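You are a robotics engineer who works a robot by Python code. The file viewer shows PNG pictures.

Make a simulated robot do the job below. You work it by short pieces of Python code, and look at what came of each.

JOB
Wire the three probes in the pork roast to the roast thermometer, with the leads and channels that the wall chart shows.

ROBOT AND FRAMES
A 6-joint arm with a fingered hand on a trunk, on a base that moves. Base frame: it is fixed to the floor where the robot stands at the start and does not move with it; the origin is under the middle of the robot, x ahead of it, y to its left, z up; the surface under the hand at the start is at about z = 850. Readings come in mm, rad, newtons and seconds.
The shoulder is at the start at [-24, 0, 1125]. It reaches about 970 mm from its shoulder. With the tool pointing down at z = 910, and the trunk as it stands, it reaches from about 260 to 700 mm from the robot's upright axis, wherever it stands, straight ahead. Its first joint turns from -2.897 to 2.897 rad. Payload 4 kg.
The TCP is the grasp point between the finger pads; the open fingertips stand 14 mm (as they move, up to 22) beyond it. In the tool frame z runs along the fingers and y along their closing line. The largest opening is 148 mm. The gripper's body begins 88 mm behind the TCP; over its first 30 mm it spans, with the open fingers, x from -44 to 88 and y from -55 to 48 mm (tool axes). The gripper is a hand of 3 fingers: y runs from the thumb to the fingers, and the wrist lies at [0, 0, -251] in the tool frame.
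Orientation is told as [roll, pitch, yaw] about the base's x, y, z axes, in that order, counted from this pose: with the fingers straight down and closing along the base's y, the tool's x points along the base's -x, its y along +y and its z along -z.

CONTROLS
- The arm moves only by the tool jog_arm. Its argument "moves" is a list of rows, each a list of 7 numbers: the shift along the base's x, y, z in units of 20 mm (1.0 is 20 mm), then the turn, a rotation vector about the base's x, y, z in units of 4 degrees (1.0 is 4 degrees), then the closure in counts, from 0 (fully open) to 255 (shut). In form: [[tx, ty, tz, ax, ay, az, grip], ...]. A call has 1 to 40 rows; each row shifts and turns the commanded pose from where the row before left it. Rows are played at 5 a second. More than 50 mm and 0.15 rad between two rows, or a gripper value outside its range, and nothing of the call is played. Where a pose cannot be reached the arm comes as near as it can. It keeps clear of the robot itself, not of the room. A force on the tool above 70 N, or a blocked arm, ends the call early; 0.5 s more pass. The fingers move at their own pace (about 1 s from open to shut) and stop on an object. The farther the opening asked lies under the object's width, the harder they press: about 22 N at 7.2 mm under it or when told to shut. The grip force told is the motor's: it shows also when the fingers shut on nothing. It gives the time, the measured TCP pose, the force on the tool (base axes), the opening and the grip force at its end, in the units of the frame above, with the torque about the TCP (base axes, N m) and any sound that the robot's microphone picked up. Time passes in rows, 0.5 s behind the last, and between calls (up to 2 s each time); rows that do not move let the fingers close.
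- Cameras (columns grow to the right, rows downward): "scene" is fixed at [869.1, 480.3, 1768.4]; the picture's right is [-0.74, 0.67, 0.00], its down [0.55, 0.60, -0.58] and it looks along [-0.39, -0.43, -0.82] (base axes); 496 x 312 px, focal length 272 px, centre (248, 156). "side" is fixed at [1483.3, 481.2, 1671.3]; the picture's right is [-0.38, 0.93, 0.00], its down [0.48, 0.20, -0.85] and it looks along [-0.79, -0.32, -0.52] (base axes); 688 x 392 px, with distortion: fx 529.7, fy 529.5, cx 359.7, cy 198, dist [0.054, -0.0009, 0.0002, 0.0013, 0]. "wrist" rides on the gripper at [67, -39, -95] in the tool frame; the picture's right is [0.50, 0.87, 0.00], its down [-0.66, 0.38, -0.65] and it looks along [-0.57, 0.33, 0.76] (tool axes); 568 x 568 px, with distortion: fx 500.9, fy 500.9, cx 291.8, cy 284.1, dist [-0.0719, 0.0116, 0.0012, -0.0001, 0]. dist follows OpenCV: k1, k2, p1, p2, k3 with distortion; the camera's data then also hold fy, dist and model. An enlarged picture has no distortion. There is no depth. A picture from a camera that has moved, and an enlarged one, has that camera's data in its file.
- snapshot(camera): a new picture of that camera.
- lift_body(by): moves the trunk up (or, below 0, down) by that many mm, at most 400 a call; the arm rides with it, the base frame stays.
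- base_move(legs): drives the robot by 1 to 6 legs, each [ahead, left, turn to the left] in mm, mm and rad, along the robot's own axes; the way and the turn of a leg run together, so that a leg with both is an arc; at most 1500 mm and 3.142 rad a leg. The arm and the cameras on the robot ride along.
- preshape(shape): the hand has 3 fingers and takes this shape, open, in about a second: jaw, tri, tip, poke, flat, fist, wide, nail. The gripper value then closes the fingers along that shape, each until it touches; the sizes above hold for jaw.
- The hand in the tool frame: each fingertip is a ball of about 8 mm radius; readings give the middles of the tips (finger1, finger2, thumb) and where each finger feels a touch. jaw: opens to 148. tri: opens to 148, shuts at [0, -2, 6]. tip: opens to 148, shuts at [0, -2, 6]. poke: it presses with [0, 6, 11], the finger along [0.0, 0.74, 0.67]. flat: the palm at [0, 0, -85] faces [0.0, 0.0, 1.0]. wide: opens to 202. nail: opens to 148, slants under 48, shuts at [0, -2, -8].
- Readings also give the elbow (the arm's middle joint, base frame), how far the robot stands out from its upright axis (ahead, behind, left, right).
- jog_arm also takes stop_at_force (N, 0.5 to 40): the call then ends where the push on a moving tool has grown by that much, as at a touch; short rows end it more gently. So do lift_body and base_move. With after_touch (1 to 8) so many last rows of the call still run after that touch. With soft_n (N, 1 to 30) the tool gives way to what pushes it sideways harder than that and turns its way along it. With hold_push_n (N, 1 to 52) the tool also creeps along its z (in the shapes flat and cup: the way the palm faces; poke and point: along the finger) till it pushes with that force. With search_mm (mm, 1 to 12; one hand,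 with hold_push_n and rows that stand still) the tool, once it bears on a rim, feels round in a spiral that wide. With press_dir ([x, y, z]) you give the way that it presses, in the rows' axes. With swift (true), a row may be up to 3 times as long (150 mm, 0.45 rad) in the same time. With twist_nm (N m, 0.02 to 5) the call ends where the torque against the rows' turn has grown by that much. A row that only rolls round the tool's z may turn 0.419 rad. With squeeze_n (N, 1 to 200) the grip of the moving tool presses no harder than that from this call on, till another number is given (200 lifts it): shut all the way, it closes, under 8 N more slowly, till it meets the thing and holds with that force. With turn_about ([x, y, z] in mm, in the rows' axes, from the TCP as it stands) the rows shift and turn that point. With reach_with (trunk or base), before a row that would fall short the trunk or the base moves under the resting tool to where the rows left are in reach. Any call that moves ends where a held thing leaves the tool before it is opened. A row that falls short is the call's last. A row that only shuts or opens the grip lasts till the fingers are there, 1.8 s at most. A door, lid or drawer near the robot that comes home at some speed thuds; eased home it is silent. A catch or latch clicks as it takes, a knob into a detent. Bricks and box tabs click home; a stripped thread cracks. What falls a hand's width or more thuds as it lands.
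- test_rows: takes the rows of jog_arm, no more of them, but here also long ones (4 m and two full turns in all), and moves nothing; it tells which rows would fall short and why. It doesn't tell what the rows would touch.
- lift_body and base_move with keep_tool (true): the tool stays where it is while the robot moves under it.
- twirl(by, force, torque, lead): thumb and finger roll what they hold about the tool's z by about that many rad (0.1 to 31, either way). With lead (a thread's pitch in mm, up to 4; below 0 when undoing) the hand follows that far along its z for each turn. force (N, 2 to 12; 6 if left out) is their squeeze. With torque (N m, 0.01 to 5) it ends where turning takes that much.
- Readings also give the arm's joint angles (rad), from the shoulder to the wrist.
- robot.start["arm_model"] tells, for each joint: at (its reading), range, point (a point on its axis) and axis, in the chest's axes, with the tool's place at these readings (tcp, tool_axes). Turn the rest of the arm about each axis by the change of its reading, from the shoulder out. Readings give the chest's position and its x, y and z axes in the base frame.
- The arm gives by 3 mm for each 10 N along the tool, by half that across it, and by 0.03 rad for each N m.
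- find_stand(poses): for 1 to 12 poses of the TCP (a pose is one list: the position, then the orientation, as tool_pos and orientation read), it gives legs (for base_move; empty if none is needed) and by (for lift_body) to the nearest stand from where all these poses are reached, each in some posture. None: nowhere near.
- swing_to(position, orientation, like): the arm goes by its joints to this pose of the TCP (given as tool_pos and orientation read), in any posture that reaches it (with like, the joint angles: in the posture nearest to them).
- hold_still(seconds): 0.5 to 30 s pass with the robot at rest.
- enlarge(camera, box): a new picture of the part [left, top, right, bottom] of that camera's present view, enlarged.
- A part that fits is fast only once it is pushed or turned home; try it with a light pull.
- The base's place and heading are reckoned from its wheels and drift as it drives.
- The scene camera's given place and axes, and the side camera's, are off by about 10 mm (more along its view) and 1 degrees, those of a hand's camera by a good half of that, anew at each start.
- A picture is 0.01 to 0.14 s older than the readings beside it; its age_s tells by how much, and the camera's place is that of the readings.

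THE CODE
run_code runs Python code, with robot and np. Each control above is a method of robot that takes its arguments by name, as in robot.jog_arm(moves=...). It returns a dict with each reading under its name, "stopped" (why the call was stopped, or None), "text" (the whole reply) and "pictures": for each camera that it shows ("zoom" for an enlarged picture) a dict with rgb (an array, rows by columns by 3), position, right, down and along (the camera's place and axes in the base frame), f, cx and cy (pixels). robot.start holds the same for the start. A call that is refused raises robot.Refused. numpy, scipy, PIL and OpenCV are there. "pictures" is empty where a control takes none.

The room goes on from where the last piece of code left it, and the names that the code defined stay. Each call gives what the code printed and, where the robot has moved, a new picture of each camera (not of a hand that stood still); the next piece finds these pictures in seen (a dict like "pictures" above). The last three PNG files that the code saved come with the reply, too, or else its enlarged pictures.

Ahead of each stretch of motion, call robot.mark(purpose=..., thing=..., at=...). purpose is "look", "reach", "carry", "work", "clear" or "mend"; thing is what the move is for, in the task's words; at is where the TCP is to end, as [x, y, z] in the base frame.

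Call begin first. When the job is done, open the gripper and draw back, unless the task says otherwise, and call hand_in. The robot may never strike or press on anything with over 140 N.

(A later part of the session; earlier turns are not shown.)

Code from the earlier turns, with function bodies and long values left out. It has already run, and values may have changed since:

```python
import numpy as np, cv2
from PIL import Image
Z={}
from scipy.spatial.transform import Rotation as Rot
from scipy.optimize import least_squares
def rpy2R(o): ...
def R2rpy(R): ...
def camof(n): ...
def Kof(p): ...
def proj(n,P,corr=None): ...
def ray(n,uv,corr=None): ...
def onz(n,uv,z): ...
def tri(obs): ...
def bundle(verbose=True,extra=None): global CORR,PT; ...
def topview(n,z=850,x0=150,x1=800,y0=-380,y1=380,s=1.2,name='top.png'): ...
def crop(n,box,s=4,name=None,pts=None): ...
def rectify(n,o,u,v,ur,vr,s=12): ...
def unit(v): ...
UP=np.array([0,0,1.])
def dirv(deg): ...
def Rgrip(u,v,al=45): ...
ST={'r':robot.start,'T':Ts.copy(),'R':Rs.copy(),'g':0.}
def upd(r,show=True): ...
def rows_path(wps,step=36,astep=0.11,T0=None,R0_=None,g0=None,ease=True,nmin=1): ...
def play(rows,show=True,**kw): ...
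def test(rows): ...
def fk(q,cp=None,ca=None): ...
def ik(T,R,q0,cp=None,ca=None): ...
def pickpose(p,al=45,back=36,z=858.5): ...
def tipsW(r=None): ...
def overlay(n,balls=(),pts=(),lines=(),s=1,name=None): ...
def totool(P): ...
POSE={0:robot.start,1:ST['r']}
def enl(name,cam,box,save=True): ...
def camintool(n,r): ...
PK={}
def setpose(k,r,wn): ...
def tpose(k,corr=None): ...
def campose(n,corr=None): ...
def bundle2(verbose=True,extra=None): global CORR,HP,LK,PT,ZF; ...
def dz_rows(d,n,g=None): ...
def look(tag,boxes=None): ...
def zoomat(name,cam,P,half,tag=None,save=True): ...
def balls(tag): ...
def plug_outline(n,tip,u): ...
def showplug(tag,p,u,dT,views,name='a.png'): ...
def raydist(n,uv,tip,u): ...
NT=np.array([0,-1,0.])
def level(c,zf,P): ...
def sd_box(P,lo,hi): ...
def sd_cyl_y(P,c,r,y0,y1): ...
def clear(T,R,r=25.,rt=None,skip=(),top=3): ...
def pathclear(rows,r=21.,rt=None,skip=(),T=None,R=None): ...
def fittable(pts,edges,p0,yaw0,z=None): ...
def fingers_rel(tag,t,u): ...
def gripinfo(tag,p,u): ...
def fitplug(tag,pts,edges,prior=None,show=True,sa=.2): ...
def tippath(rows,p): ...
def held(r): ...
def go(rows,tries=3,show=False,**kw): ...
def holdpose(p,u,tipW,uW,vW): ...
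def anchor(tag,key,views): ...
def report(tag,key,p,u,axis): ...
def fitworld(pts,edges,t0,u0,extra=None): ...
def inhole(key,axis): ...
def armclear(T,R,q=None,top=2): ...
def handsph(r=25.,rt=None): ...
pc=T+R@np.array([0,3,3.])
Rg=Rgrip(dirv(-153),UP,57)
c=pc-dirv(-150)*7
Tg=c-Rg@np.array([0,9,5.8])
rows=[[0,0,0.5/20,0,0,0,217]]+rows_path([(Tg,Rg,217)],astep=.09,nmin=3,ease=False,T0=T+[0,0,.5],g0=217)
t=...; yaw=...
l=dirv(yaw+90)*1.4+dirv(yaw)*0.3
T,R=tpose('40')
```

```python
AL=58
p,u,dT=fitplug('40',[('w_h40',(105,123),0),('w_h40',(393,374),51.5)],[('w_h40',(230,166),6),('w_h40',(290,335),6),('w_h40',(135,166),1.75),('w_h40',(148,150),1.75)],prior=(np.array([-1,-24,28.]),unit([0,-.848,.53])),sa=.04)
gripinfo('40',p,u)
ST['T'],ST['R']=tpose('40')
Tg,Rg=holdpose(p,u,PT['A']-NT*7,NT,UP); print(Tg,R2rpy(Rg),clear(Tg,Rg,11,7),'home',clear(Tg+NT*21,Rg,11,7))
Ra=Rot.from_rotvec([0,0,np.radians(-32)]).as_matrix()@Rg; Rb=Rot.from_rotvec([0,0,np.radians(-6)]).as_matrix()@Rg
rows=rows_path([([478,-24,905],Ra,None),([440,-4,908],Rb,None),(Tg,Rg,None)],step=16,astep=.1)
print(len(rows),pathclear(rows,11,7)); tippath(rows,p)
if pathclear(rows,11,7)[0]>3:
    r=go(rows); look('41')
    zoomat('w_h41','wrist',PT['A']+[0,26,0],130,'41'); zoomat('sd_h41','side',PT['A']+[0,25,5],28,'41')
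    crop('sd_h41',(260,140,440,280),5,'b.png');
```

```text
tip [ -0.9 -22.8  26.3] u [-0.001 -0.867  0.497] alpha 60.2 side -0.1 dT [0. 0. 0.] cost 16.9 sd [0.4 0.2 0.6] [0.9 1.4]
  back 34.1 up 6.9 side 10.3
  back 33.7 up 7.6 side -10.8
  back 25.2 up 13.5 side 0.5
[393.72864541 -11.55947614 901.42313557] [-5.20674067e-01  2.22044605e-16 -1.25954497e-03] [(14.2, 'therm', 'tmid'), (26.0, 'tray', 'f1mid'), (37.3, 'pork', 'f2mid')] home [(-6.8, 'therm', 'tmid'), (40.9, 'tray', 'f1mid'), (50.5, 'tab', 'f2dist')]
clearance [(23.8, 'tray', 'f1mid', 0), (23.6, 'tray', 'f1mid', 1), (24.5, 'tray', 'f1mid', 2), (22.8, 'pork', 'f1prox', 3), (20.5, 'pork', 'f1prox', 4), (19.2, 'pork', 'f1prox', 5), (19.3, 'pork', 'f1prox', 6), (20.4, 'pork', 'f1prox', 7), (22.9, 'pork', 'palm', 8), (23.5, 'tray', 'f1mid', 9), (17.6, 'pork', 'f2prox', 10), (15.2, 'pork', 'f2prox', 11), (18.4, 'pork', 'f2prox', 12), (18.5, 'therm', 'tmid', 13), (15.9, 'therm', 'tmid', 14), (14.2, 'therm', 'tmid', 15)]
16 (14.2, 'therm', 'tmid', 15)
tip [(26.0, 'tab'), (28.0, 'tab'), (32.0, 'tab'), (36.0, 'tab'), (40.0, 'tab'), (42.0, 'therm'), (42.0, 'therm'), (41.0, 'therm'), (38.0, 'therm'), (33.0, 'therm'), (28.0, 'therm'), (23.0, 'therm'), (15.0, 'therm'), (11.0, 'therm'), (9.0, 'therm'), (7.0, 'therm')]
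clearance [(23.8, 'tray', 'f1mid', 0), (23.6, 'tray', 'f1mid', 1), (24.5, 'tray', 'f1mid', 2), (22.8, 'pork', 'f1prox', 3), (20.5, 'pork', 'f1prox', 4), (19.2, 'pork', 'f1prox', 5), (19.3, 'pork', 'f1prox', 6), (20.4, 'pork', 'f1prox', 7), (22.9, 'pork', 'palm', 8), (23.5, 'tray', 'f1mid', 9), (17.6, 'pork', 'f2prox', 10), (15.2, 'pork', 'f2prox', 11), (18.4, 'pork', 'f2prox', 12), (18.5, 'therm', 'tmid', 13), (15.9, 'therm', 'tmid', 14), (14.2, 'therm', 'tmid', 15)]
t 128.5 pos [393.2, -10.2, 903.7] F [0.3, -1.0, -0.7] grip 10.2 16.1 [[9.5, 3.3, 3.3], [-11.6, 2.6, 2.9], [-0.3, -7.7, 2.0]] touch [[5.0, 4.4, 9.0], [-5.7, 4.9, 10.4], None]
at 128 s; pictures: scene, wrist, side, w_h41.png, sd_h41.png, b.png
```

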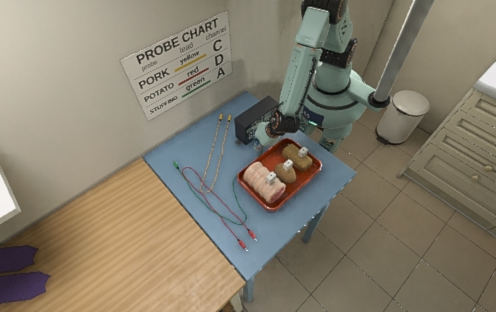

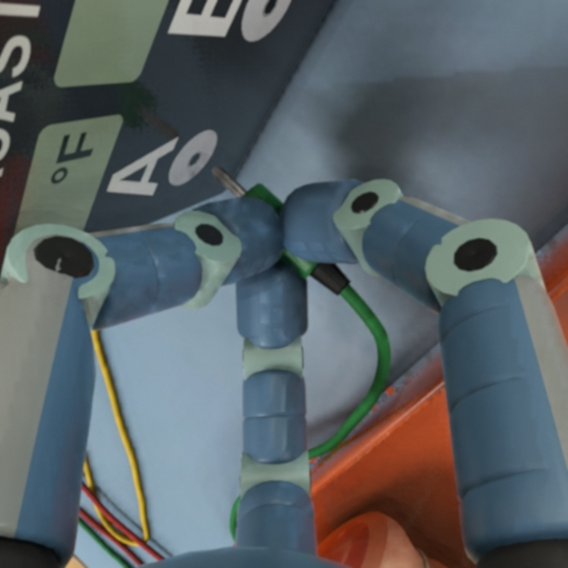

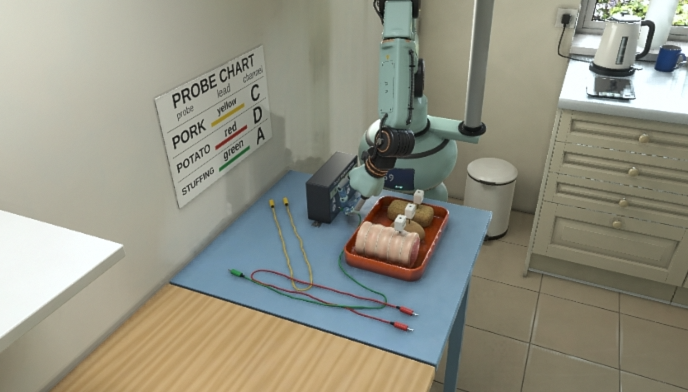

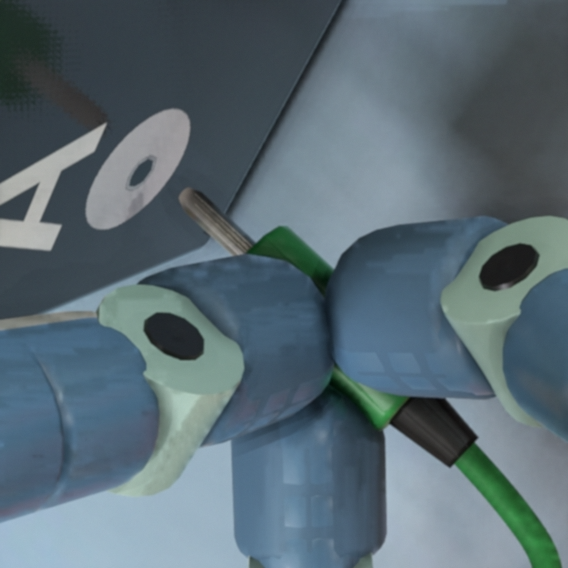

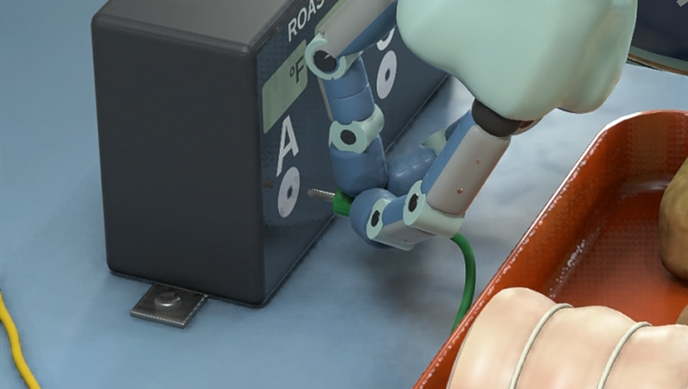

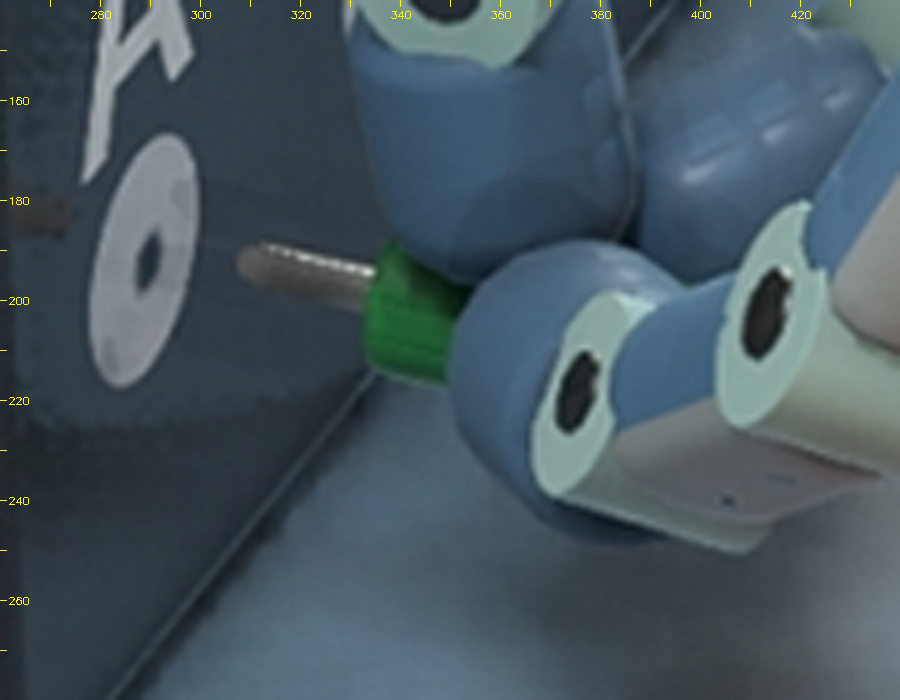

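```python
anchor('41','A',[('w_h41',(141.5,172)),('sd_h41',(289.5,192))])
pts=[('w_h41',(183,190),0),('w_h41',(464,452),51.5),('sd_h41',(307,192),0)]
ed=[('w_h41',(310,248),6),('w_h41',(365,409),6),('w_h41',(210,232),1.75),('w_h41',(226,217),1.75),('sd_h41',(325,190.8),1.75),('sd_h41',(324,199.4),1.75),('sd_h41',(345,216.2),6),('sd_h41',(339,188.3),6)]
p,u,dT=fitplug('41',pts,ed,prior=(p,u))
T,R=tpose('41')
for n,uv,s in pts:
    Q=T+R@(p-u*s)+(0 if n in PK else dT); print(n,s,(proj(n,Q)-uv).round(1))
for n,uv,rad in ed: print(n,rad,round(raydist(n,uv,T+R@p+(0 if n in PK else dT),R@u),2))
report('41','A',p,u,NT); gripinfo('41',p,u)
showplug('41',p,u,dT,[('w_h41',1),('sd_h41',2.5)])
```

```text
pose shift [-0.5  0.1 -0.4]
sd_h41 residual px [ 1.1 -0.3]
tip [  0.4 -23.1  26.7] u [ 0.048 -0.876  0.479] alpha 61.3 side 2.7 dT [ 0.4 -0.4 -0.3] cost 40.4 sd [0.3 0.2 0.5] [0.6 1. ]
w_h41 0 [0.5 2. ]
w_h41 51.5 [ 1.3 -4.6]
sd_h41 0 [ 0.5 -0.7]
w_h41 6 -5.83
w_h41 6 5.21
w_h41 1.75 1.6
w_h41 1.75 -1.35
sd_h41 1.75 -2.09
sd_h41 1.75 1.25
sd_h41 6 5.29
sd_h41 6 -4.54
tip - socket [-2.5  7.3  1. ] axis [-0.053 -0.998  0.026] off by 3.4
  back 33.9 up 7.9 side 10.7
  back 34.5 up 8.6 side -10.4
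  back 25.3 up 14.3 side 0.5
at 128 s; pictures: a.png
```

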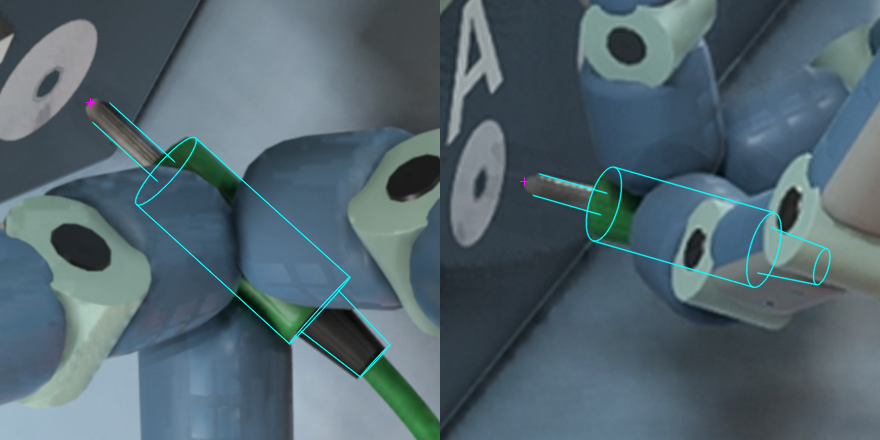

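```python
from scipy.ndimage import map_coordinates, gaussian_filter
def snap(n,uv,nrm,w=5):
    im=gaussian_filter(Z[n]['rgb'].astype(float),(.7,.7,0)); ts=np.arange(-w,w+.01,.1); tn=np.array([-nrm[1],nrm[0]])
    prof=np.mean([[map_coordinates(im[...,c],[uv[1]-.5+ts*nrm[1]+k*tn[1],uv[0]-.5+ts*nrm[0]+k*tn[0]],order=1) for c in range(3)] for k in (-1.5,0,1.5)],0)
    g=np.linalg.norm(np.gradient(prof,axis=1),axis=0)*np.exp(-(ts/w)**2*.7); i=g.argmax()
    return np.array(uv)+ts[i]*np.array(nrm),g[i]*10
def refine(tag,p,u,dT,pts,spec,it=2,show=True):
    """spec: (picture, s from the tip, side +1/-1, part)"""
    T,R=tpose(tag); e1=np.array([1.,0,0]); e2=unit(np.cross(u,e1)); u0=u.copy(); x=np.concatenate([p,[0,0],dT,[5.8,1.65,51.5]])
    def un(x): return x[:3],unit(u0+x[3]*e1+x[4]*e2),x[5:8]
    def rad(x,part,s): return {'b':x[8],'p':x[9],'c':np.interp(s,[42,52],[3.7,2.8])}[part]
    for _ in range(it):
        p,u,dT=un(x); E=[]
        for n,s,sg,part in spec:
            tip=T+R@p+(0 if n in PK else dT); uw=R@u; o,_=campose(n); w=unit(np.cross(uw,tip-o))*sg
            Q=tip-uw*s+w*rad(x,part,s); a=proj(n,Q); b=proj(n,Q+w)-a; sc=np.linalg.norm(b)
            uv,g=snap(n,a,b/sc,max(2.5,sc*.9)); E.append((n,uv,s,part,np.sign(raydist(n,a,tip,uw)),g))
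        def res(x):
            p,u,dT=un(x); r=[]
            for n,uv,s in pts:
                Q=T+R@(p-u*(x[10] if s else 0))+(0 if n in PK else dT); r+=list((proj(n,Q)-uv)*np.linalg.norm(Q-Z[n]['position'])/Z[n]['f']/.3)
            for n,uv,s,part,sg,g in E: r.append((sg*raydist(n,uv,T+R@p+(0 if n in PK else dT),R@u)-rad(x,part,s))/(.12 if n in PK else .18))
            return np.array(r+list(dT/.3)+[(x[8]-5.8)/.2,(x[9]-1.65)/.15,(x[10]-51.5)/.5]+list(x[3:5]/.2))
        s_=least_squares(res,x,loss='soft_l1'); x=s_.x
    p,u,dT=un(x)
    if show: print('tip',p.round(1),'alpha',np.degrees(np.arctan2(-u[1],u[2])).round(1),'side',np.degrees(np.arcsin(u[0])).round(1),'dT',dT.round(1),'dims',x[8:].round(2),'cost',round(s_.cost,1),'res',s_.fun[:2*len(pts)+len(E)].round(1))
    ims=[]
    for n in dict.fromkeys(e[0] for e in E):
        sc=1.3 if n in PK else 3.5; tip=T+R@p+(0 if n in PK else dT); im=overlay(n,pts=[tip],s=sc)
        for e in E:
            if e[0]==n: cv2.circle(im,tuple(int(round(c*sc)) for c in e[1]),2,(255,0,0),-1)
        c=(proj(n,tip-R@u*24)*sc).astype(int); im=np.pad(im,((300,300),(300,300),(0,0))); ims.append(im[c[1]+40:c[1]+560,c[0]+40:c[0]+560])
    Image.fromarray(np.hstack(ims)).save('a.png')
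    return p,u,dT
spec=[('w_h41',s,sg,'p') for s in (3.5,6,9) for sg in (1,-1)]+[('w_h41',s,sg,'c') for s in (47,50) for sg in (1,-1)]+[('w_h41',s,1,'b') for s in (17,20)]+[('w_h41',s,-1,'b') for s in (37,40)]
spec+=[('sd_h41',s,sg,'p') for s in (3,6,9,11) for sg in (1,-1)]+[('sd_h41',s,-1,'b') for s in (17,19)]
p,u,dT=refine('41',p,u,dT,pts,spec); report('41','A',p,u,NT)
```

```text
tip [  0.3 -23.2  26.9] alpha 61.7 side 3.8 dT [ 0.1 -0.1 -0. ] dims [ 5.8   1.67 51.94] cost 26.1 res [-0.5  0.7 -0.7 -0.   0.9 -1.4 -4.1  0.4  0.8 -4.3 -4.5  0.7  0.7  1.9
  0.1  1.3  4.1  1.5 -3.3  0.  -0.3 -0.2  1.1  0.4  0.1  1.4 -0.3  2.2
 -2.5 -0.4]
tip - socket [-2.3  7.   0.9] axis [-0.071 -0.997  0.033] off by 4.5
at 128 s; pictures: a.png
```

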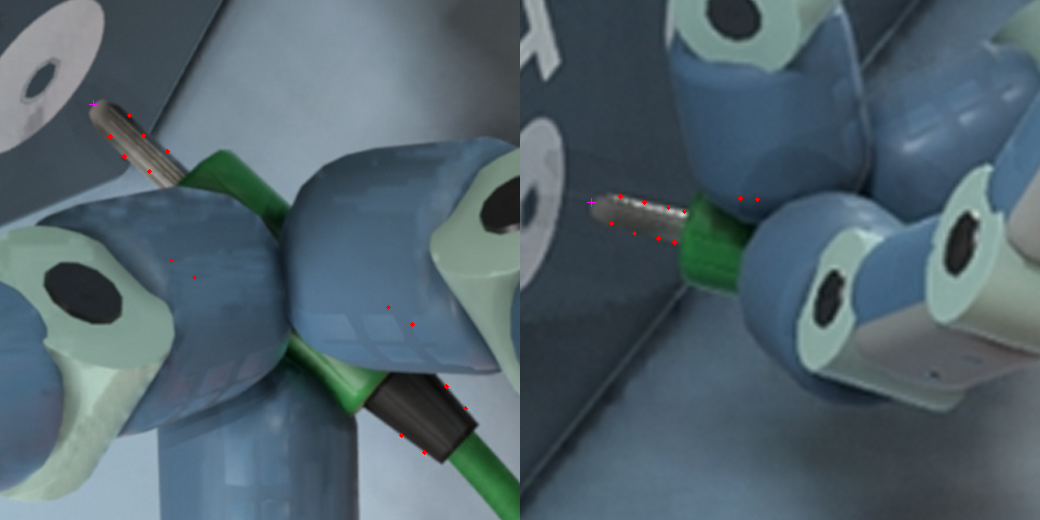

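```python
spec=[('w_h41',s,sg,'p') for s in (3.5,6,9) for sg in (1,-1)]+[('w_h41',s,sg,'c') for s in (47,50) for sg in (1,-1)]+[('w_h41',s,-1,'b') for s in (16.5,19,21)]+[('w_h41',s,1,'b') for s in (34,37,40)]
spec+=[('sd_h41',s,sg,'p') for s in (3,6,9,11) for sg in (1,-1)]+[('sd_h41',s,1,'b') for s in (16,18,19.5)]
p,u,dT=refine('41',p,u,dT,pts,spec,it=3); report('41','A',p,u,NT); gripinfo('41',p,u)
```

```text
tip [  0.1 -23.1  27.4] alpha 58.2 side 1.6 dT [ 0.1 -0.1 -0. ] dims [ 6.06  1.64 52.02] cost 24.0 res [-0.2  0.5 -0.5 -0.2  0.4 -0.2 -3.5 -0.1  2.1 -5.  -3.6 -0.   0.9  1.1
  0.1  0.   0.2  0.1  0.1  1.8  0.6 -7.5 -0.8  0.4  1.3  0.3  1.7  0.3
  1.   0.6 -0.8 -0.2  0.5]
tip - socket [-2.2  6.9  0.5] axis [-0.034 -0.999 -0.03 ] off by 2.6
  back 34.9 up 6.5 side 10.4
  back 35.1 up 7.2 side -10.7
  back 26.5 up 13.4 side 0.3
at 128 s; pictures: a.png
```

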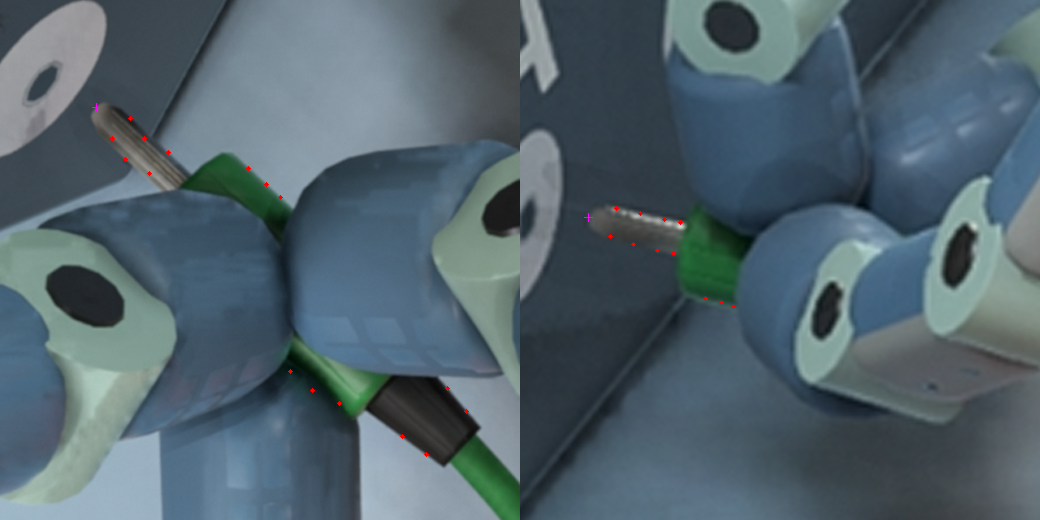

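```python
def slip(n0,n1,box):
    l,t_,r_,b=box; a=Z[n0]['rgb'][t_:b,l:r_]; m=cv2.matchTemplate(Z[n1]['rgb'][t_-25:b+25,l-25:r_+25],a,cv2.TM_CCOEFF_NORMED)
    _,s,_,loc=cv2.minMaxLoc(m); return np.array(loc)-25,round(s,2)
ST['T'],ST['R']=tpose('41'); T,R=tpose('41')
Rg=Rot.from_rotvec(np.radians([-0.8,0,2.3])).as_matrix()@R
print((Rg@u).round(3))
Tg=PT['A']-NT*1.5-Rg@p
robot.mark(purpose='work',thing='green plug into channel A',at=list(map(float,Tg+NT*15.5)))
r=go(rows_path([(Tg,Rg,None)],nmin=2,ease=False)+dz_rows(NT*5.5,4),stop_at_force=3)
look('42'); print('slip',slip('w_41','w_42',(322,268,352,298)))
zoomat('sd_h42','side',PT['A']+[0,25,5],28,'42'); crop('sd_h42',(260,140,440,280),4,'b.png')
s,_=slip('w_41','w_42',(322,268,352,298))
if not r['stopped'] and np.abs(s).max()<=3:
    r=go(dz_rows(NT*6,4),stop_at_force=4); look('43'); print('slip',slip('w_41','w_43',(322,268,352,298)))
    zoomat('sd_h43','side',PT['A']+[0,25,5],28,'43'); crop('sd_h43',(260,140,440,280),4,'c.png')
```

```text
[ 0.006 -1.    -0.016]
t 130.0 pos [394.7, -20.0, 901.4] F [-0.2, 2.3, 0.5] grip 10.1 16.1 [[9.5, 3.3, 3.3], [-11.6, 2.6, 2.9], [-0.3, -7.7, 2.0]] touch [[5.4, 5.2, 10.5], [-6.1, 5.4, 10.3], [0.7, -5.5, 6.8]] 
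slip (array([0, 0]), 0.99)
STOPPED stopped in row 3: the force on the tool changed by as much as was asked; the commanded pose now lies on the row's line, as far along as the tool got
t 131.1 pos [395.1, -22.8, 900.6] F [0.6, 1.0, -0.6] grip 9.7 15.9 [[9.3, 3.9, 2.9], [-11.6, 2.6, 2.9], [0.3, -6.6, 1.8]] touch [[4.7, 5.4, 8.9], [-5.5, 5.8, 8.7], [-0.5, -54.1, -34.5]] 
slip (array([2, 3]), 0.99)
at 131 s; pictures: scene, wrist, side, b.png, sd_h43.png, c.png
```

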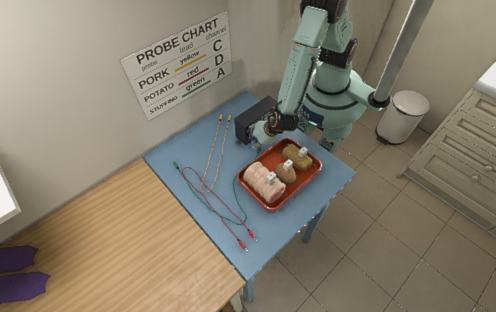

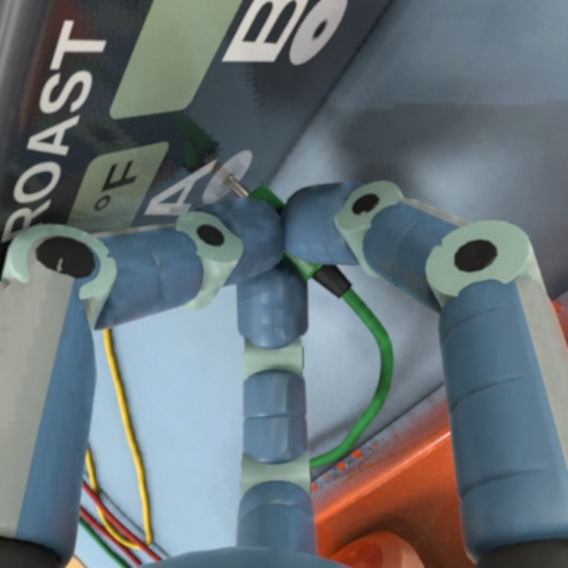

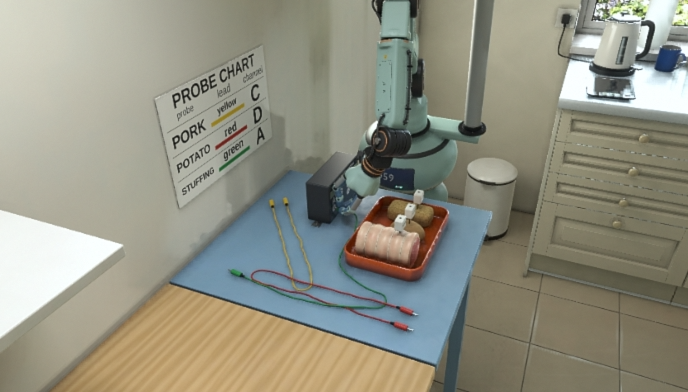

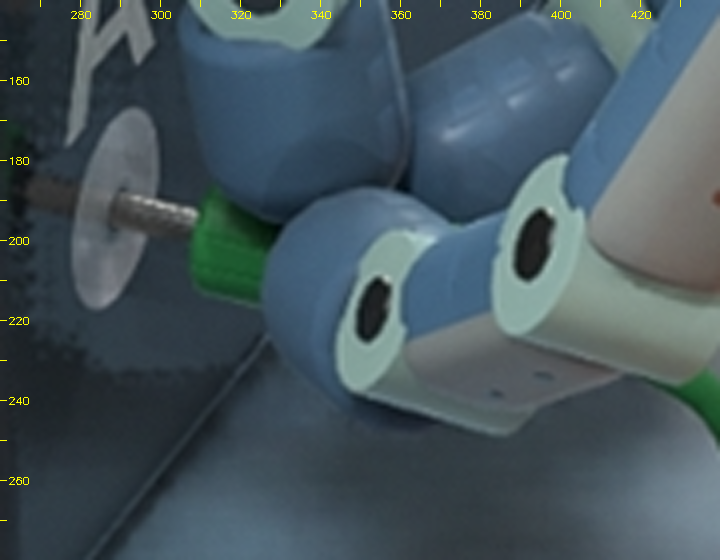

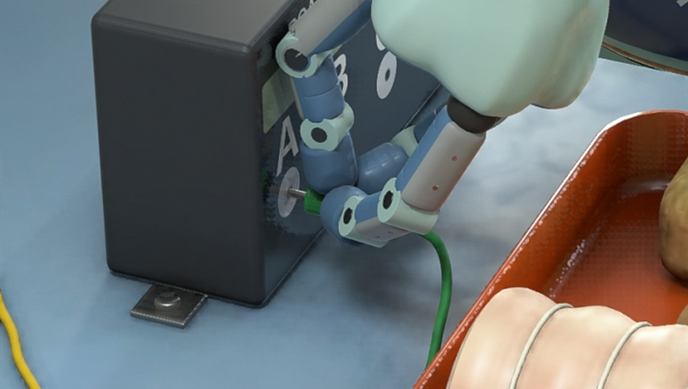

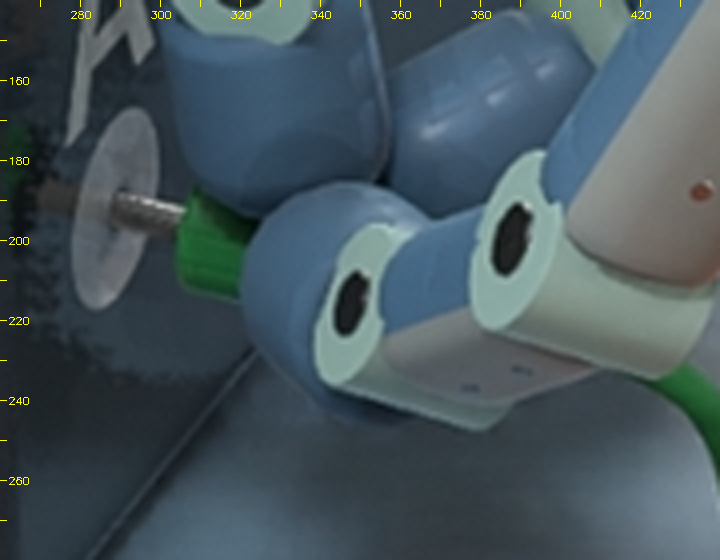

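```python
ST['T'],ST['R']=tpose('43'); T,R=tpose('43')
pv=np.array([-0.4,5.3,9.3]); pw=T+R@pv
def leanrows(T,R,pv,steps,axis):
    """steps: (total lean in degrees about the tool's x, total advance in mm)"""
    pw=T+R@pv; rows=[]; T0,R0_=T,R
    for a,s in steps:
        Rk=R@Rot.from_rotvec([np.radians(a),0,0]).as_matrix(); Tk=pw+axis*s-Rk@pv
        rows.append(list(map(float,list((Tk-T0)/20)+list(np.degrees(Rot.from_matrix(Rk@R0_.T).as_rotvec())/4)+[ST['g']]))); T0,R0_=Tk,Rk
    return rows,R0_
rows,Rk=leanrows(T,R,pv,[(2,.8),(4,2.3),(6,4),(8,6),(9.5,8),(10,10),(10,11.5)],NT); print('pitch',np.degrees(np.arcsin(-R[2,2])),np.degrees(np.arcsin(-Rk[2,2])))
assert -Rk[2,2]<-R[2,2]
r=go(rows,stop_at_force=6); print(r['text'].split('\n')[-3:]); look('44'); print('slip',slip('w_41','w_44',(322,268,352,298)))
zoomat('sd_h44','side',PT['A']+[0,25,5],28,'44'); crop('sd_h44',(260,140,440,280),4,'c.png'); zoomat('w_h44','wrist',PT['A']+[0,20,0],130,'44')
```

```text
pitch 59.10274123687915 49.103099664192385
STOPPED stopped in row 3: the held thing left the tool; the commanded pose is now the measured one
t 132.2 pos [395.5, -22.9, 900.5] F [-0.2, 0.0, 0.0] grip 9.5 15.7 [[10.1, 2.7, 3.6], [-11.6, 2.6, 2.9], [-0.6, -8.0, 1.7]] touch [[5.4, 4.9, 8.4], [-5.9, 4.9, 9.2], None] 
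t 133.8 pos [393.3, -33.2, 902.7] F [0.4, 2.7, 0.3] grip 9.9 16.0 [[9.5, 5.0, 3.3], [-11.6, 2.6, 2.9], [-0.6, -8.0, 1.7]] touch [[5.1, 6.3, 11.4], [-6.1, 5.5, 10.4], None] 
['stands out: [448.0, 278.0, 357.0, 260.0]', 'chest position: [-53.1, 0.3, 1129.1]', 'chest axes: [[0.9912, -0.0001, -0.1322], [0.0, 1.0, -0.0001], [0.1322, 0.0001, 0.9912]]']
slip (array([22, 25]), 0.98)
at 135 s; pictures: scene, wrist, side, sd_h44.png, c.png, w_h44.png
```

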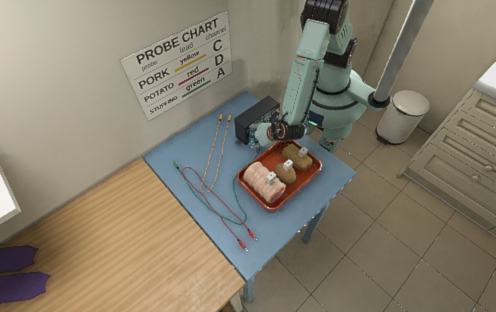

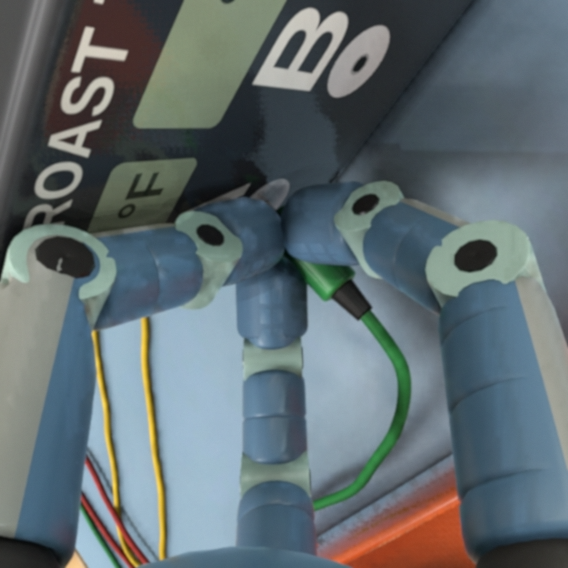

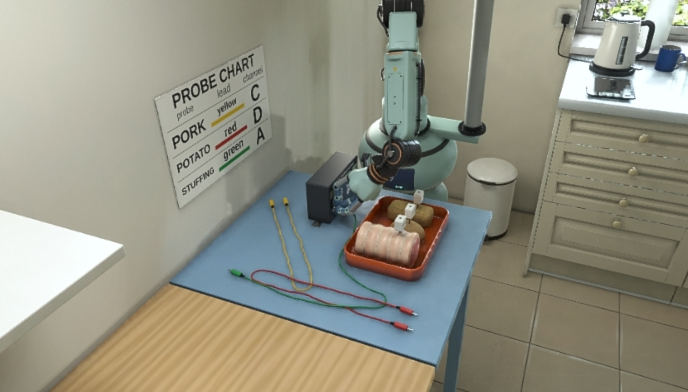

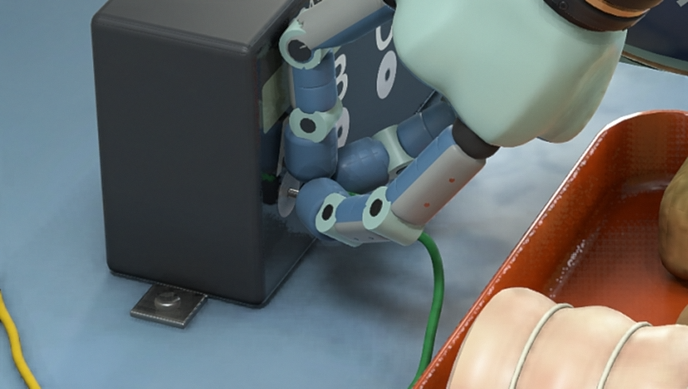

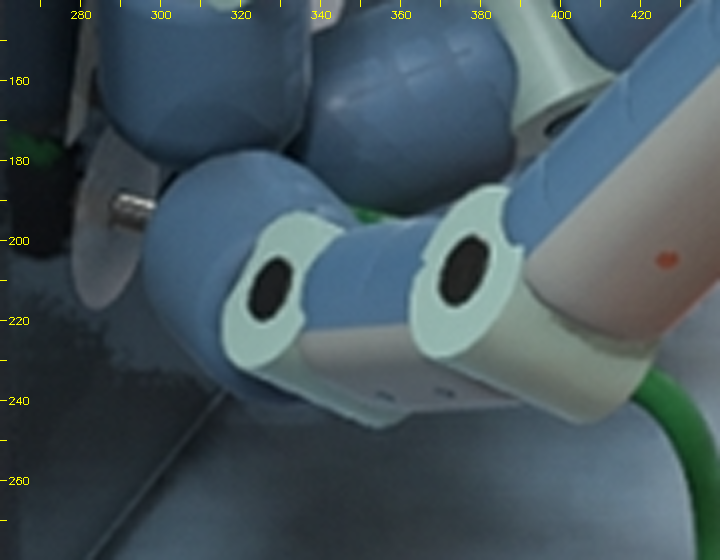

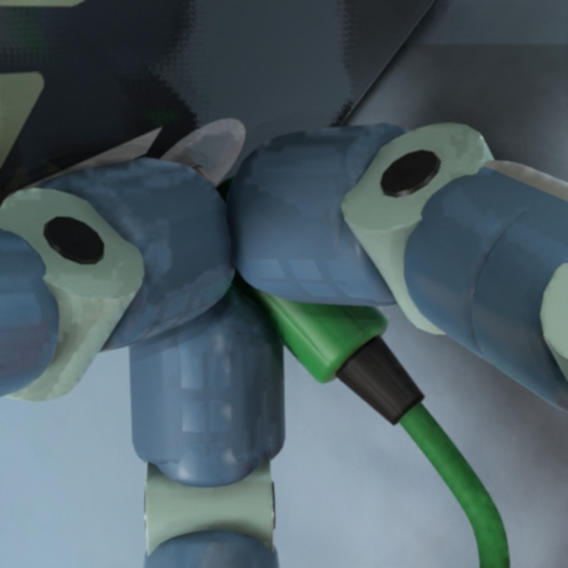

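```python
import inspect
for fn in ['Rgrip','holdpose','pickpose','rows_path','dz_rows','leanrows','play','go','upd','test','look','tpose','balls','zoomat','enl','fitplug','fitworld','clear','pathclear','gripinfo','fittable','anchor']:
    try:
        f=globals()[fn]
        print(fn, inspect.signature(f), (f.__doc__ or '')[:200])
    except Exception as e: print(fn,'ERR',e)
print(ST['T'],ST['g'],R2rpy(ST['R']))
print(ST['r']['text'][:3000])
```

```text
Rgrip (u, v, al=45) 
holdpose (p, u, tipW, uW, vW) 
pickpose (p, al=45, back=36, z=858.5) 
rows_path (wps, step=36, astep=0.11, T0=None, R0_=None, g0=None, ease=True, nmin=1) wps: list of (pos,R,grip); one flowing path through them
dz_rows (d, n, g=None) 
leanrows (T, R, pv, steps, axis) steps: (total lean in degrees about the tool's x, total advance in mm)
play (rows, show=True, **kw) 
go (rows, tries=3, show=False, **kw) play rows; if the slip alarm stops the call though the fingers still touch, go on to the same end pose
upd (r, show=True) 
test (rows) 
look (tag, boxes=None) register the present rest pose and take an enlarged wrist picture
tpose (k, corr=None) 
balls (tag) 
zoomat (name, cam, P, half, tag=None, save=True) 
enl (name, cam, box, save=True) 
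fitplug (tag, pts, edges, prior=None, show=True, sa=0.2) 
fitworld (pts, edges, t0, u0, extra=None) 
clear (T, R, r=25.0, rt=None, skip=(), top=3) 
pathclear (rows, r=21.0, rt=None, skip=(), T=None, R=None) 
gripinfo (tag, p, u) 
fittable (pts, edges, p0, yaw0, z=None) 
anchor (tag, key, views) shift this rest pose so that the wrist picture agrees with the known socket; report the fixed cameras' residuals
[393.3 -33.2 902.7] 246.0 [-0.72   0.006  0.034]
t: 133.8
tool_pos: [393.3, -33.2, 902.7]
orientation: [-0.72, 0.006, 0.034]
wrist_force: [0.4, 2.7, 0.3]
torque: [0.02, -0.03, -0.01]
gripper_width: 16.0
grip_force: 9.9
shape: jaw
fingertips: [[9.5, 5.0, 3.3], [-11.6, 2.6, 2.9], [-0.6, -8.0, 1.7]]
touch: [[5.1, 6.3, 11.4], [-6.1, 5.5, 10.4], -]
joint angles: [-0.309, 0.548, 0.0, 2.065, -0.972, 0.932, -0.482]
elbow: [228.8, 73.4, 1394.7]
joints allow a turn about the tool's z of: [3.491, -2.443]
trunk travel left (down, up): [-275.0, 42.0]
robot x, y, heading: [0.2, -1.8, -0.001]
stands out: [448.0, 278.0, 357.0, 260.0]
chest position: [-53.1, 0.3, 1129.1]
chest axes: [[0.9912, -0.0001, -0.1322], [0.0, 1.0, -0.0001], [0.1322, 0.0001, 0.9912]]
at 135 s; pictures: none, as the robot has not moved
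```

```python
zoomat('sd_45','side',PT['A']+np.array([0,25,5]),45)
zoomat('s_45','scene',PT['A']+np.array([0,25,5]),70)
r=robot.snapshot(camera='wrist')
from PIL import Image
Image.fromarray(r['pictures']['wrist']['rgb']).save('w_45full.png')
print(balls('44'))
```

```text
[(array([383.29614881, -32.19741162, 896.67963738]), 8), (array([404.44523516, -33.03925111, 898.45092293]), 8), (array([393.73048204, -40.57359415, 906.40251021]), 8)]
at 137 s; pictures: sd_45.png, s_45.png, w_45full.png
```

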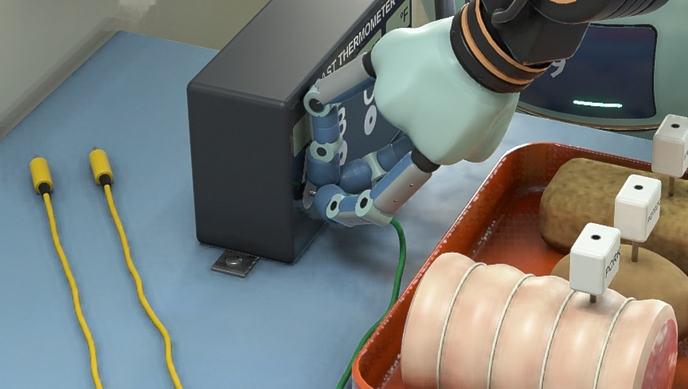

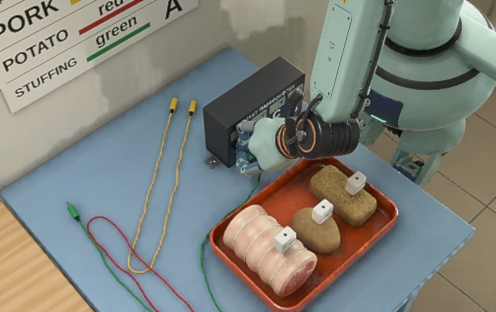

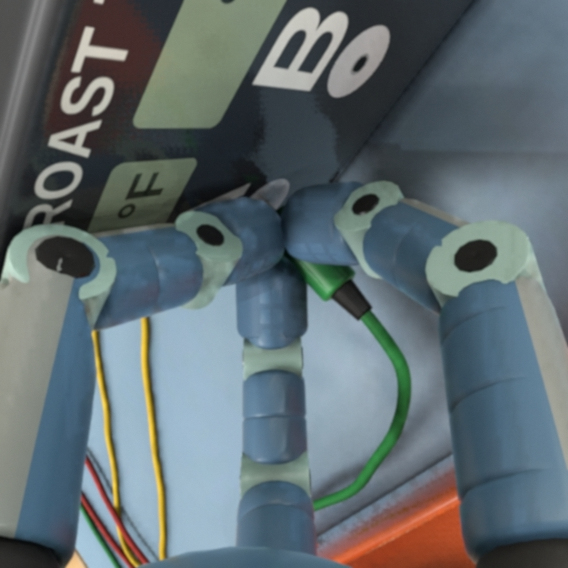

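```python
from scipy.spatial.transform import Rotation as Rot
T0,R0=tpose('44'); print(T0,R0[:,2],R0[:,1])
def rg(g): return np.interp(g,[0,200,214,220,226,255],[82,24,20,18,16,8])
def Rp(u,pitch):
    return Rgrip(unit(u),UP,pitch)
print(Rp(NT,49)); print(R0)
def pose_fm(fm,R,g):
    return np.array(fm)-R@np.array([0,rg(g)/2,6.0])
b=balls('44'); fm0=(b[0][0]+b[1][0])/2; print(fm0)
R40=Rp(NT,40)
for g,fm in [(233,fm0+[0,0.5,1]),(208,[394.5,-9,890]),(235,[394.5,-19,890])]:
    T=pose_fm(fm,R40,g); print(g,T.round(1),'thumb',(T+R40@np.array([0,-rg(g),6])).round(1),clear(T,R40,r=rg(g)))
```

```text
[392.87381923 -33.46346959 902.4072308 ] [ 0.01779537 -0.6593169  -0.75165454] [-0.02834335  0.75113881 -0.65953555]
[[-1.         -0.          0.        ]
 [-0.          0.75470958 -0.65605903]
 [ 0.         -0.65605903 -0.75470958]]
[[-0.99943983 -0.02834335  0.01779537]
 [-0.03304109  0.75113881 -0.6593169 ]
 [ 0.00532045 -0.65953555 -0.75165454]]
[393.87069198 -32.61833136 897.56528016]
233 [393.9 -32.  907.8] thumb [393.9 -45.7 914.7] [(-1.9, 'therm', 'tdist'), (30.1, 'tray', 'f1mid'), (36.9, 'stuffing', 'palm')]
208 [394.5 -11.4 902.2] thumb [394.5 -29.9 915. ] [(10.6, 'tray', 'f1mid'), (13.8, 'therm', 'tdist'), (23.7, 'pork', 'f2prox')]
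235 [394.5 -18.7 899. ] thumb [394.5 -32.  905.5] [(11.7, 'therm', 'tdist'), (14.5, 'tray', 'f1mid'), (25.2, 'stuffing', 'palm')]
at 137 s; pictures: none, as the robot has not moved
```

```python
ST['T'],ST['R']=T0.copy(),R0.copy()
R44=Rot.from_rotvec(0.6*Rot.from_matrix(R40@R0.T).as_rotvec()).as_matrix()@R0
T1=fm0-R44@np.array([0,4.5,4.0])
T2=pose_fm(fm0+[0.2,1.0,1.0],R40,232)
T3=pose_fm([394.3,-17,895],R40,218)
T4=pose_fm([394.5,-9,890],R40,208)
def mkrows(wps,T=None,R=None):
    T=ST['T'] if T is None else T; R=ST['R'] if R is None else R
    rows=[]
    for p,Rr,g in wps:
        d=(np.array(p)-T)/20; a=np.degrees(Rot.from_matrix(Rr@R.T).as_rotvec())/4
        rows.append([*map(float,d),*map(float,a),float(g)]); T=np.array(p,float); R=Rr
    return rows
rows=mkrows([(T1,R44,240),(T2,R40,232),((T2*0.6+T3*0.4),R40,225),(T3,R40,218),(T4,R40,208)])
print(np.round(rows,2))
robot.mark(purpose='reach',thing='green lead plug at channel A',at=[float(x) for x in T4])
r=go(rows)
look('46')
zoomat('sd_46','side',PT['A']+np.array([0,25,5]),28)
```

```text
[[ 5.00e-02  3.00e-02  6.00e-02 -1.31e+00 -7.00e-02 -2.80e-01  2.40e+02]
 [ 1.00e-02  6.00e-02  2.20e-01 -8.70e-01 -4.00e-02 -1.90e-01  2.32e+02]
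 [ 0.00e+00  2.60e-01 -4.00e-02  0.00e+00  0.00e+00  0.00e+00  2.25e+02]
 [ 1.00e-02  4.00e-01 -6.00e-02  0.00e+00  0.00e+00  0.00e+00  2.18e+02]
 [ 1.00e-02  3.50e-01 -1.90e-01  0.00e+00  0.00e+00  0.00e+00  2.08e+02]]
t 138.5 pos [394.9, -10.7, 901.4] F [-0.5, -0.1, 0.6] grip 0.0 26.9 [[18.9, 11.1, 5.4], [-19.0, 10.0, 5.5], [0.0, -21.4, 5.2]] touch None
at 139 s; pictures: scene, wrist, side, sd_46.png
```

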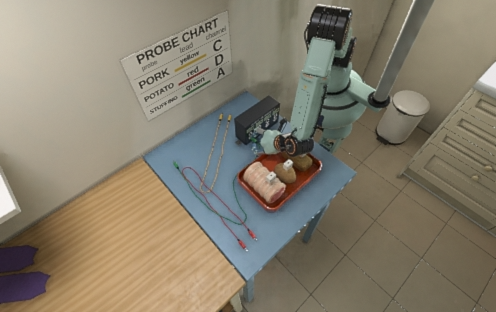

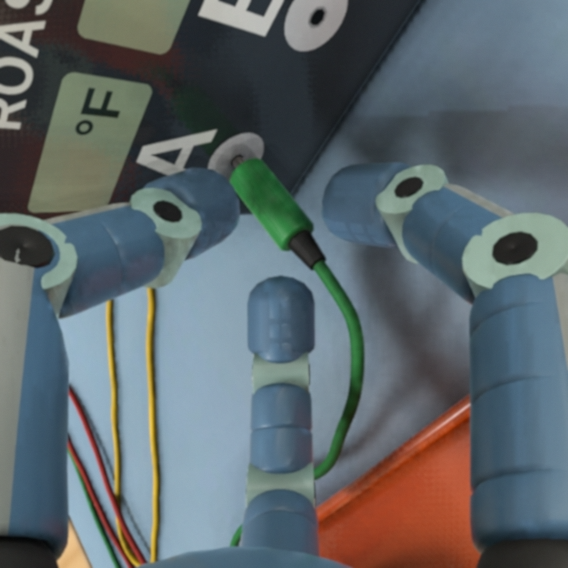

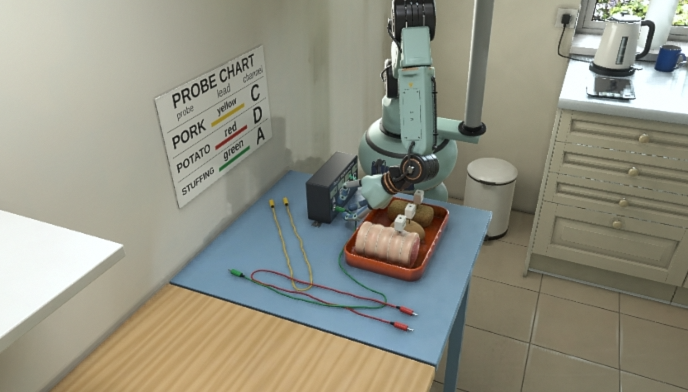

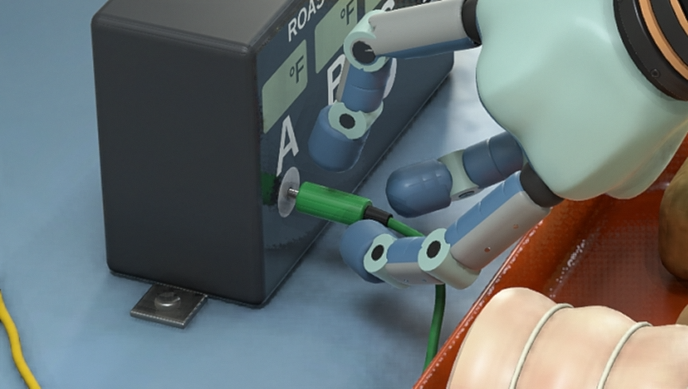

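```python
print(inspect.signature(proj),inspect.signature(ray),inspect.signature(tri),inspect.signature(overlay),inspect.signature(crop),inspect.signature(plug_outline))
print([k for k in Z if '46' in k])
for d in [0,3.5,31.5,41.5]:
    P=PT['A']+np.array([0,d,0]); print(d,proj('sd_46',P) if True else '',proj('w_46',P))
Image.fromarray(Z['w_46']['rgb']).save('w46.png')
```

```text
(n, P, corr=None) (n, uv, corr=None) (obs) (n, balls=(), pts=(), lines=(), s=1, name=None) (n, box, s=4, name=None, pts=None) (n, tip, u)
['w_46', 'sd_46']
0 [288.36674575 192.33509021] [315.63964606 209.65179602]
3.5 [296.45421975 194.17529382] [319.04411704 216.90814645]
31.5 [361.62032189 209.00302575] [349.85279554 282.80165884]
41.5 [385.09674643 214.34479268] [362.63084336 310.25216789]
at 139 s; pictures: w46.png
```

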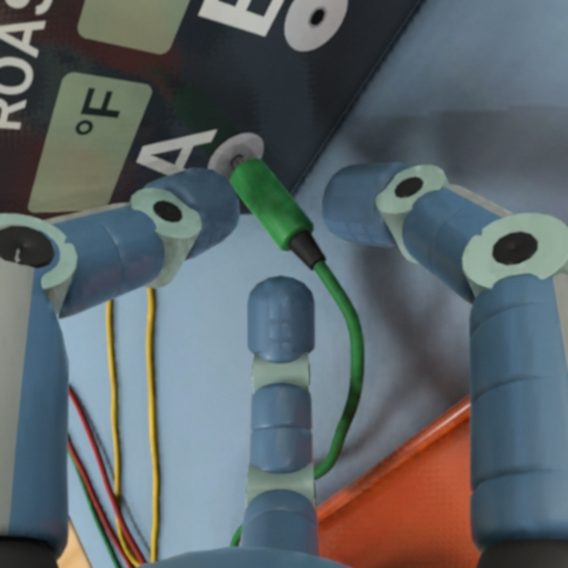

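```python
p=Z['w_46']; print({k:(np.round(v,3) if not isinstance(v,(str,dict)) else v) for k,v in p.items() if k!='rgb'})
print(tpose('46'), PK.get('w_46'))
for b in balls('46'): print(b, proj('w_46',b[0]))
print(ST['T'],ST['r']['tool_pos'],ST['r']['orientation'])
```

```text
{'position': array([326.6,  35.6, 991.7]), 'right': array([-0.501,  0.554, -0.665]), 'down': array([0.652, 0.747, 0.132]), 'along': array([ 0.57 , -0.368, -0.735]), 'f': np.float64(500.9), 'cx': np.float64(291.8), 'cy': np.float64(284.1), 'fy': np.float64(500.9), 'dist': array([-0.072,  0.012,  0.001, -0.   ,  0.   ]), 'model': 'radial', 'age_s': np.float64(0.028)}
(array([394.55194485, -25.39797147, 912.14491927]), array([[-0.99982465, -0.01413465,  0.01228305],
       [-0.01626181,  0.33013011, -0.94379535],
       [ 0.00928522, -0.9438296 , -0.33030208]])) 46
(array([375.56469268, -27.13737035, 900.06027006]), 8) [353.15764793 209.71304346]
(array([413.47482349, -26.97857045, 900.71354267]), 8) [279.32842649 300.52823501]
(array([394.91829831, -37.37049162, 930.62530202]), 8) [209.29835449 211.15300907]
[394.9 -10.7 901.4] [394.9, -10.7, 901.4] [-0.874, -0.004, 0.005]
at 139 s; pictures: none, as the robot has not moved
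```

```python
import types
used=set()
def names(co):
    s=set(co.co_names)
    for c in co.co_consts:
        if isinstance(c,types.CodeType): s|=names(c)
    return s
G=globals()
for k,v in list(G.items()):
    if isinstance(v,types.FunctionType) and v.__globals__ is G:
        used|={n for n in names(v.__code__) if n in G and not isinstance(G[n],(types.FunctionType,types.ModuleType))}
print(sorted(used))
R0=np.diag([-1.,1.,-1.])
print(rpy2R([0,0,0]))
print(ST['R'])
print(tpose('46'))
```

```text
['AL', 'AM', 'CORR', 'CR', 'CT', 'FI', 'FLAT', 'HOBS', 'HP', 'IDX', 'KNOWN', 'LIM', 'LK', 'MID', 'OB', 'OBS', 'P0', 'PE', 'PHI', 'PIN', 'PK', 'POSE', 'PT', 'PchipInterpolator', 'R0', 'Rot', 'ST', 'Slerp', 'T', 'UP', 'Z', 'ZF', 'robot', 'x']
[[-1.  0.  0.]
 [ 0.  1.  0.]
 [ 0.  0. -1.]]
[[-0.99944874 -0.02422684  0.02269986]
 [-0.02212181 -0.02386674 -0.99947036]
 [ 0.02475578 -0.99942155  0.02331764]]
(array([394.55194485, -25.39797147, 912.14491927]), array([[-0.99982465, -0.01413465,  0.01228305],
       [-0.01626181,  0.33013011, -0.94379535],
       [ 0.00928522, -0.9438296 , -0.33030208]]))
at 139 s; pictures: none, as the robot has not moved
```

```python
upd(ST['r'],show=False)
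print(list(POSE.keys())[-3:], POSE['46'])
del POSE['46']
look('46')
print(tpose('46'))
for d in [0,3.5,31.5,41.5]:
    P=PT['A']+np.array([0,d,0]); print(d,proj('sd_46',P),proj('w_46',P))
crop('w_46',(190,110,350,290),4,'c1.png')
crop('sd_46',(260,160,420,250),5,'c2.png')
```

```text
['43', '44', '46'] {'stopped': None, 'text': "t: 138.5\ntool_pos: [394.9, -10.7, 901.4]\norientation: [-0.874, -0.004, 0.005]\nwrist_force: [-0.5, -0.1, 0.6]\ntorque: [0.01, 0.0, -0.01]\ngripper_width: 26.9\ngrip_force: 0.0\nshape: jaw\nfingertips: [[18.9, 11.1, 5.4], [-19.0, 10.0, 5.5], [0.0, -21.4, 5.2]]\njoint angles: [-0.403, 0.649, 0.0, 1.977, -0.972, 1.108, -0.382]\nelbow: [245.0, 99.8, 1365.7]\njoints allow a turn about the tool's z of: [3.316, -2.618]\ntrunk travel left (down, up): [-275.0, 42.0]\nrobot x, y, heading: [0.2, -1.8, -0.001]\nstands out: [454.0, 278.0, 357.0, 260.0]\nchest position: [-53.1, 0.3, 1129.1]\nchest axes: [[0.9912, 0.0, -0.1323], [0.0, 1.0, -0.0001], [0.1323, 0.0001, 0.9912]]", 't': 138.5, 'tool_pos': [394.9, -10.7, 901.4], 'orientation': [-0.874, -0.004, 0.005], 'wrist_force': [-0.5, -0.1, 0.6], 'torque': [0.01, 0.0, -0.01], 'gripper_width': 26.9, 'grip_force': 0.0, 'shape': 'jaw', 'fingertips': [[18.9, 11.1, 5.4], [-19.0, 10.0, 5.5], [0.0, -21.4, 5.2]], 'joint angles': [-0.403, 0.649, 0.0, 1.977, -0.972, 1.108, -0.382], 'elbow': [245.0, 99.8, 1365.7], "joints allow a turn about the tool's z of": [3.316, -2.618], 'trunk travel left (down, up)': [-275.0, 42.0], 'robot x, y, heading': [0.2, -1.8, -0.001], 'stands out': [454.0, 278.0, 357.0, 260.0], 'chest position': [-53.1, 0.3, 1129.1], 'chest axes': [[0.9912, 0.0, -0.1323], [0.0, 1.0, -0.0001], [0.1323, 0.0001, 0.9912]], 'pictures': {}}
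(array([394.53470378, -11.2923904 , 901.2328654 ]), array([[-9.99980326e-01, -5.80230850e-04,  6.24583910e-03],
       [-5.16252407e-03,  6.41718356e-01, -7.66923008e-01],
       [-3.56307721e-03, -7.66940164e-01, -6.41708726e-01]]))
0 [288.36674575 192.33509021] [234.97688936 159.7401396 ]
3.5 [296.45421975 194.17529382] [240.7189567  166.99493392]
31.5 [361.62032189 209.00302575] [290.66445328 230.22657429]
41.5 [385.09674643 214.34479268] [310.35661431 255.22038849]
at 139 s; pictures: c1.png, c2.png
```

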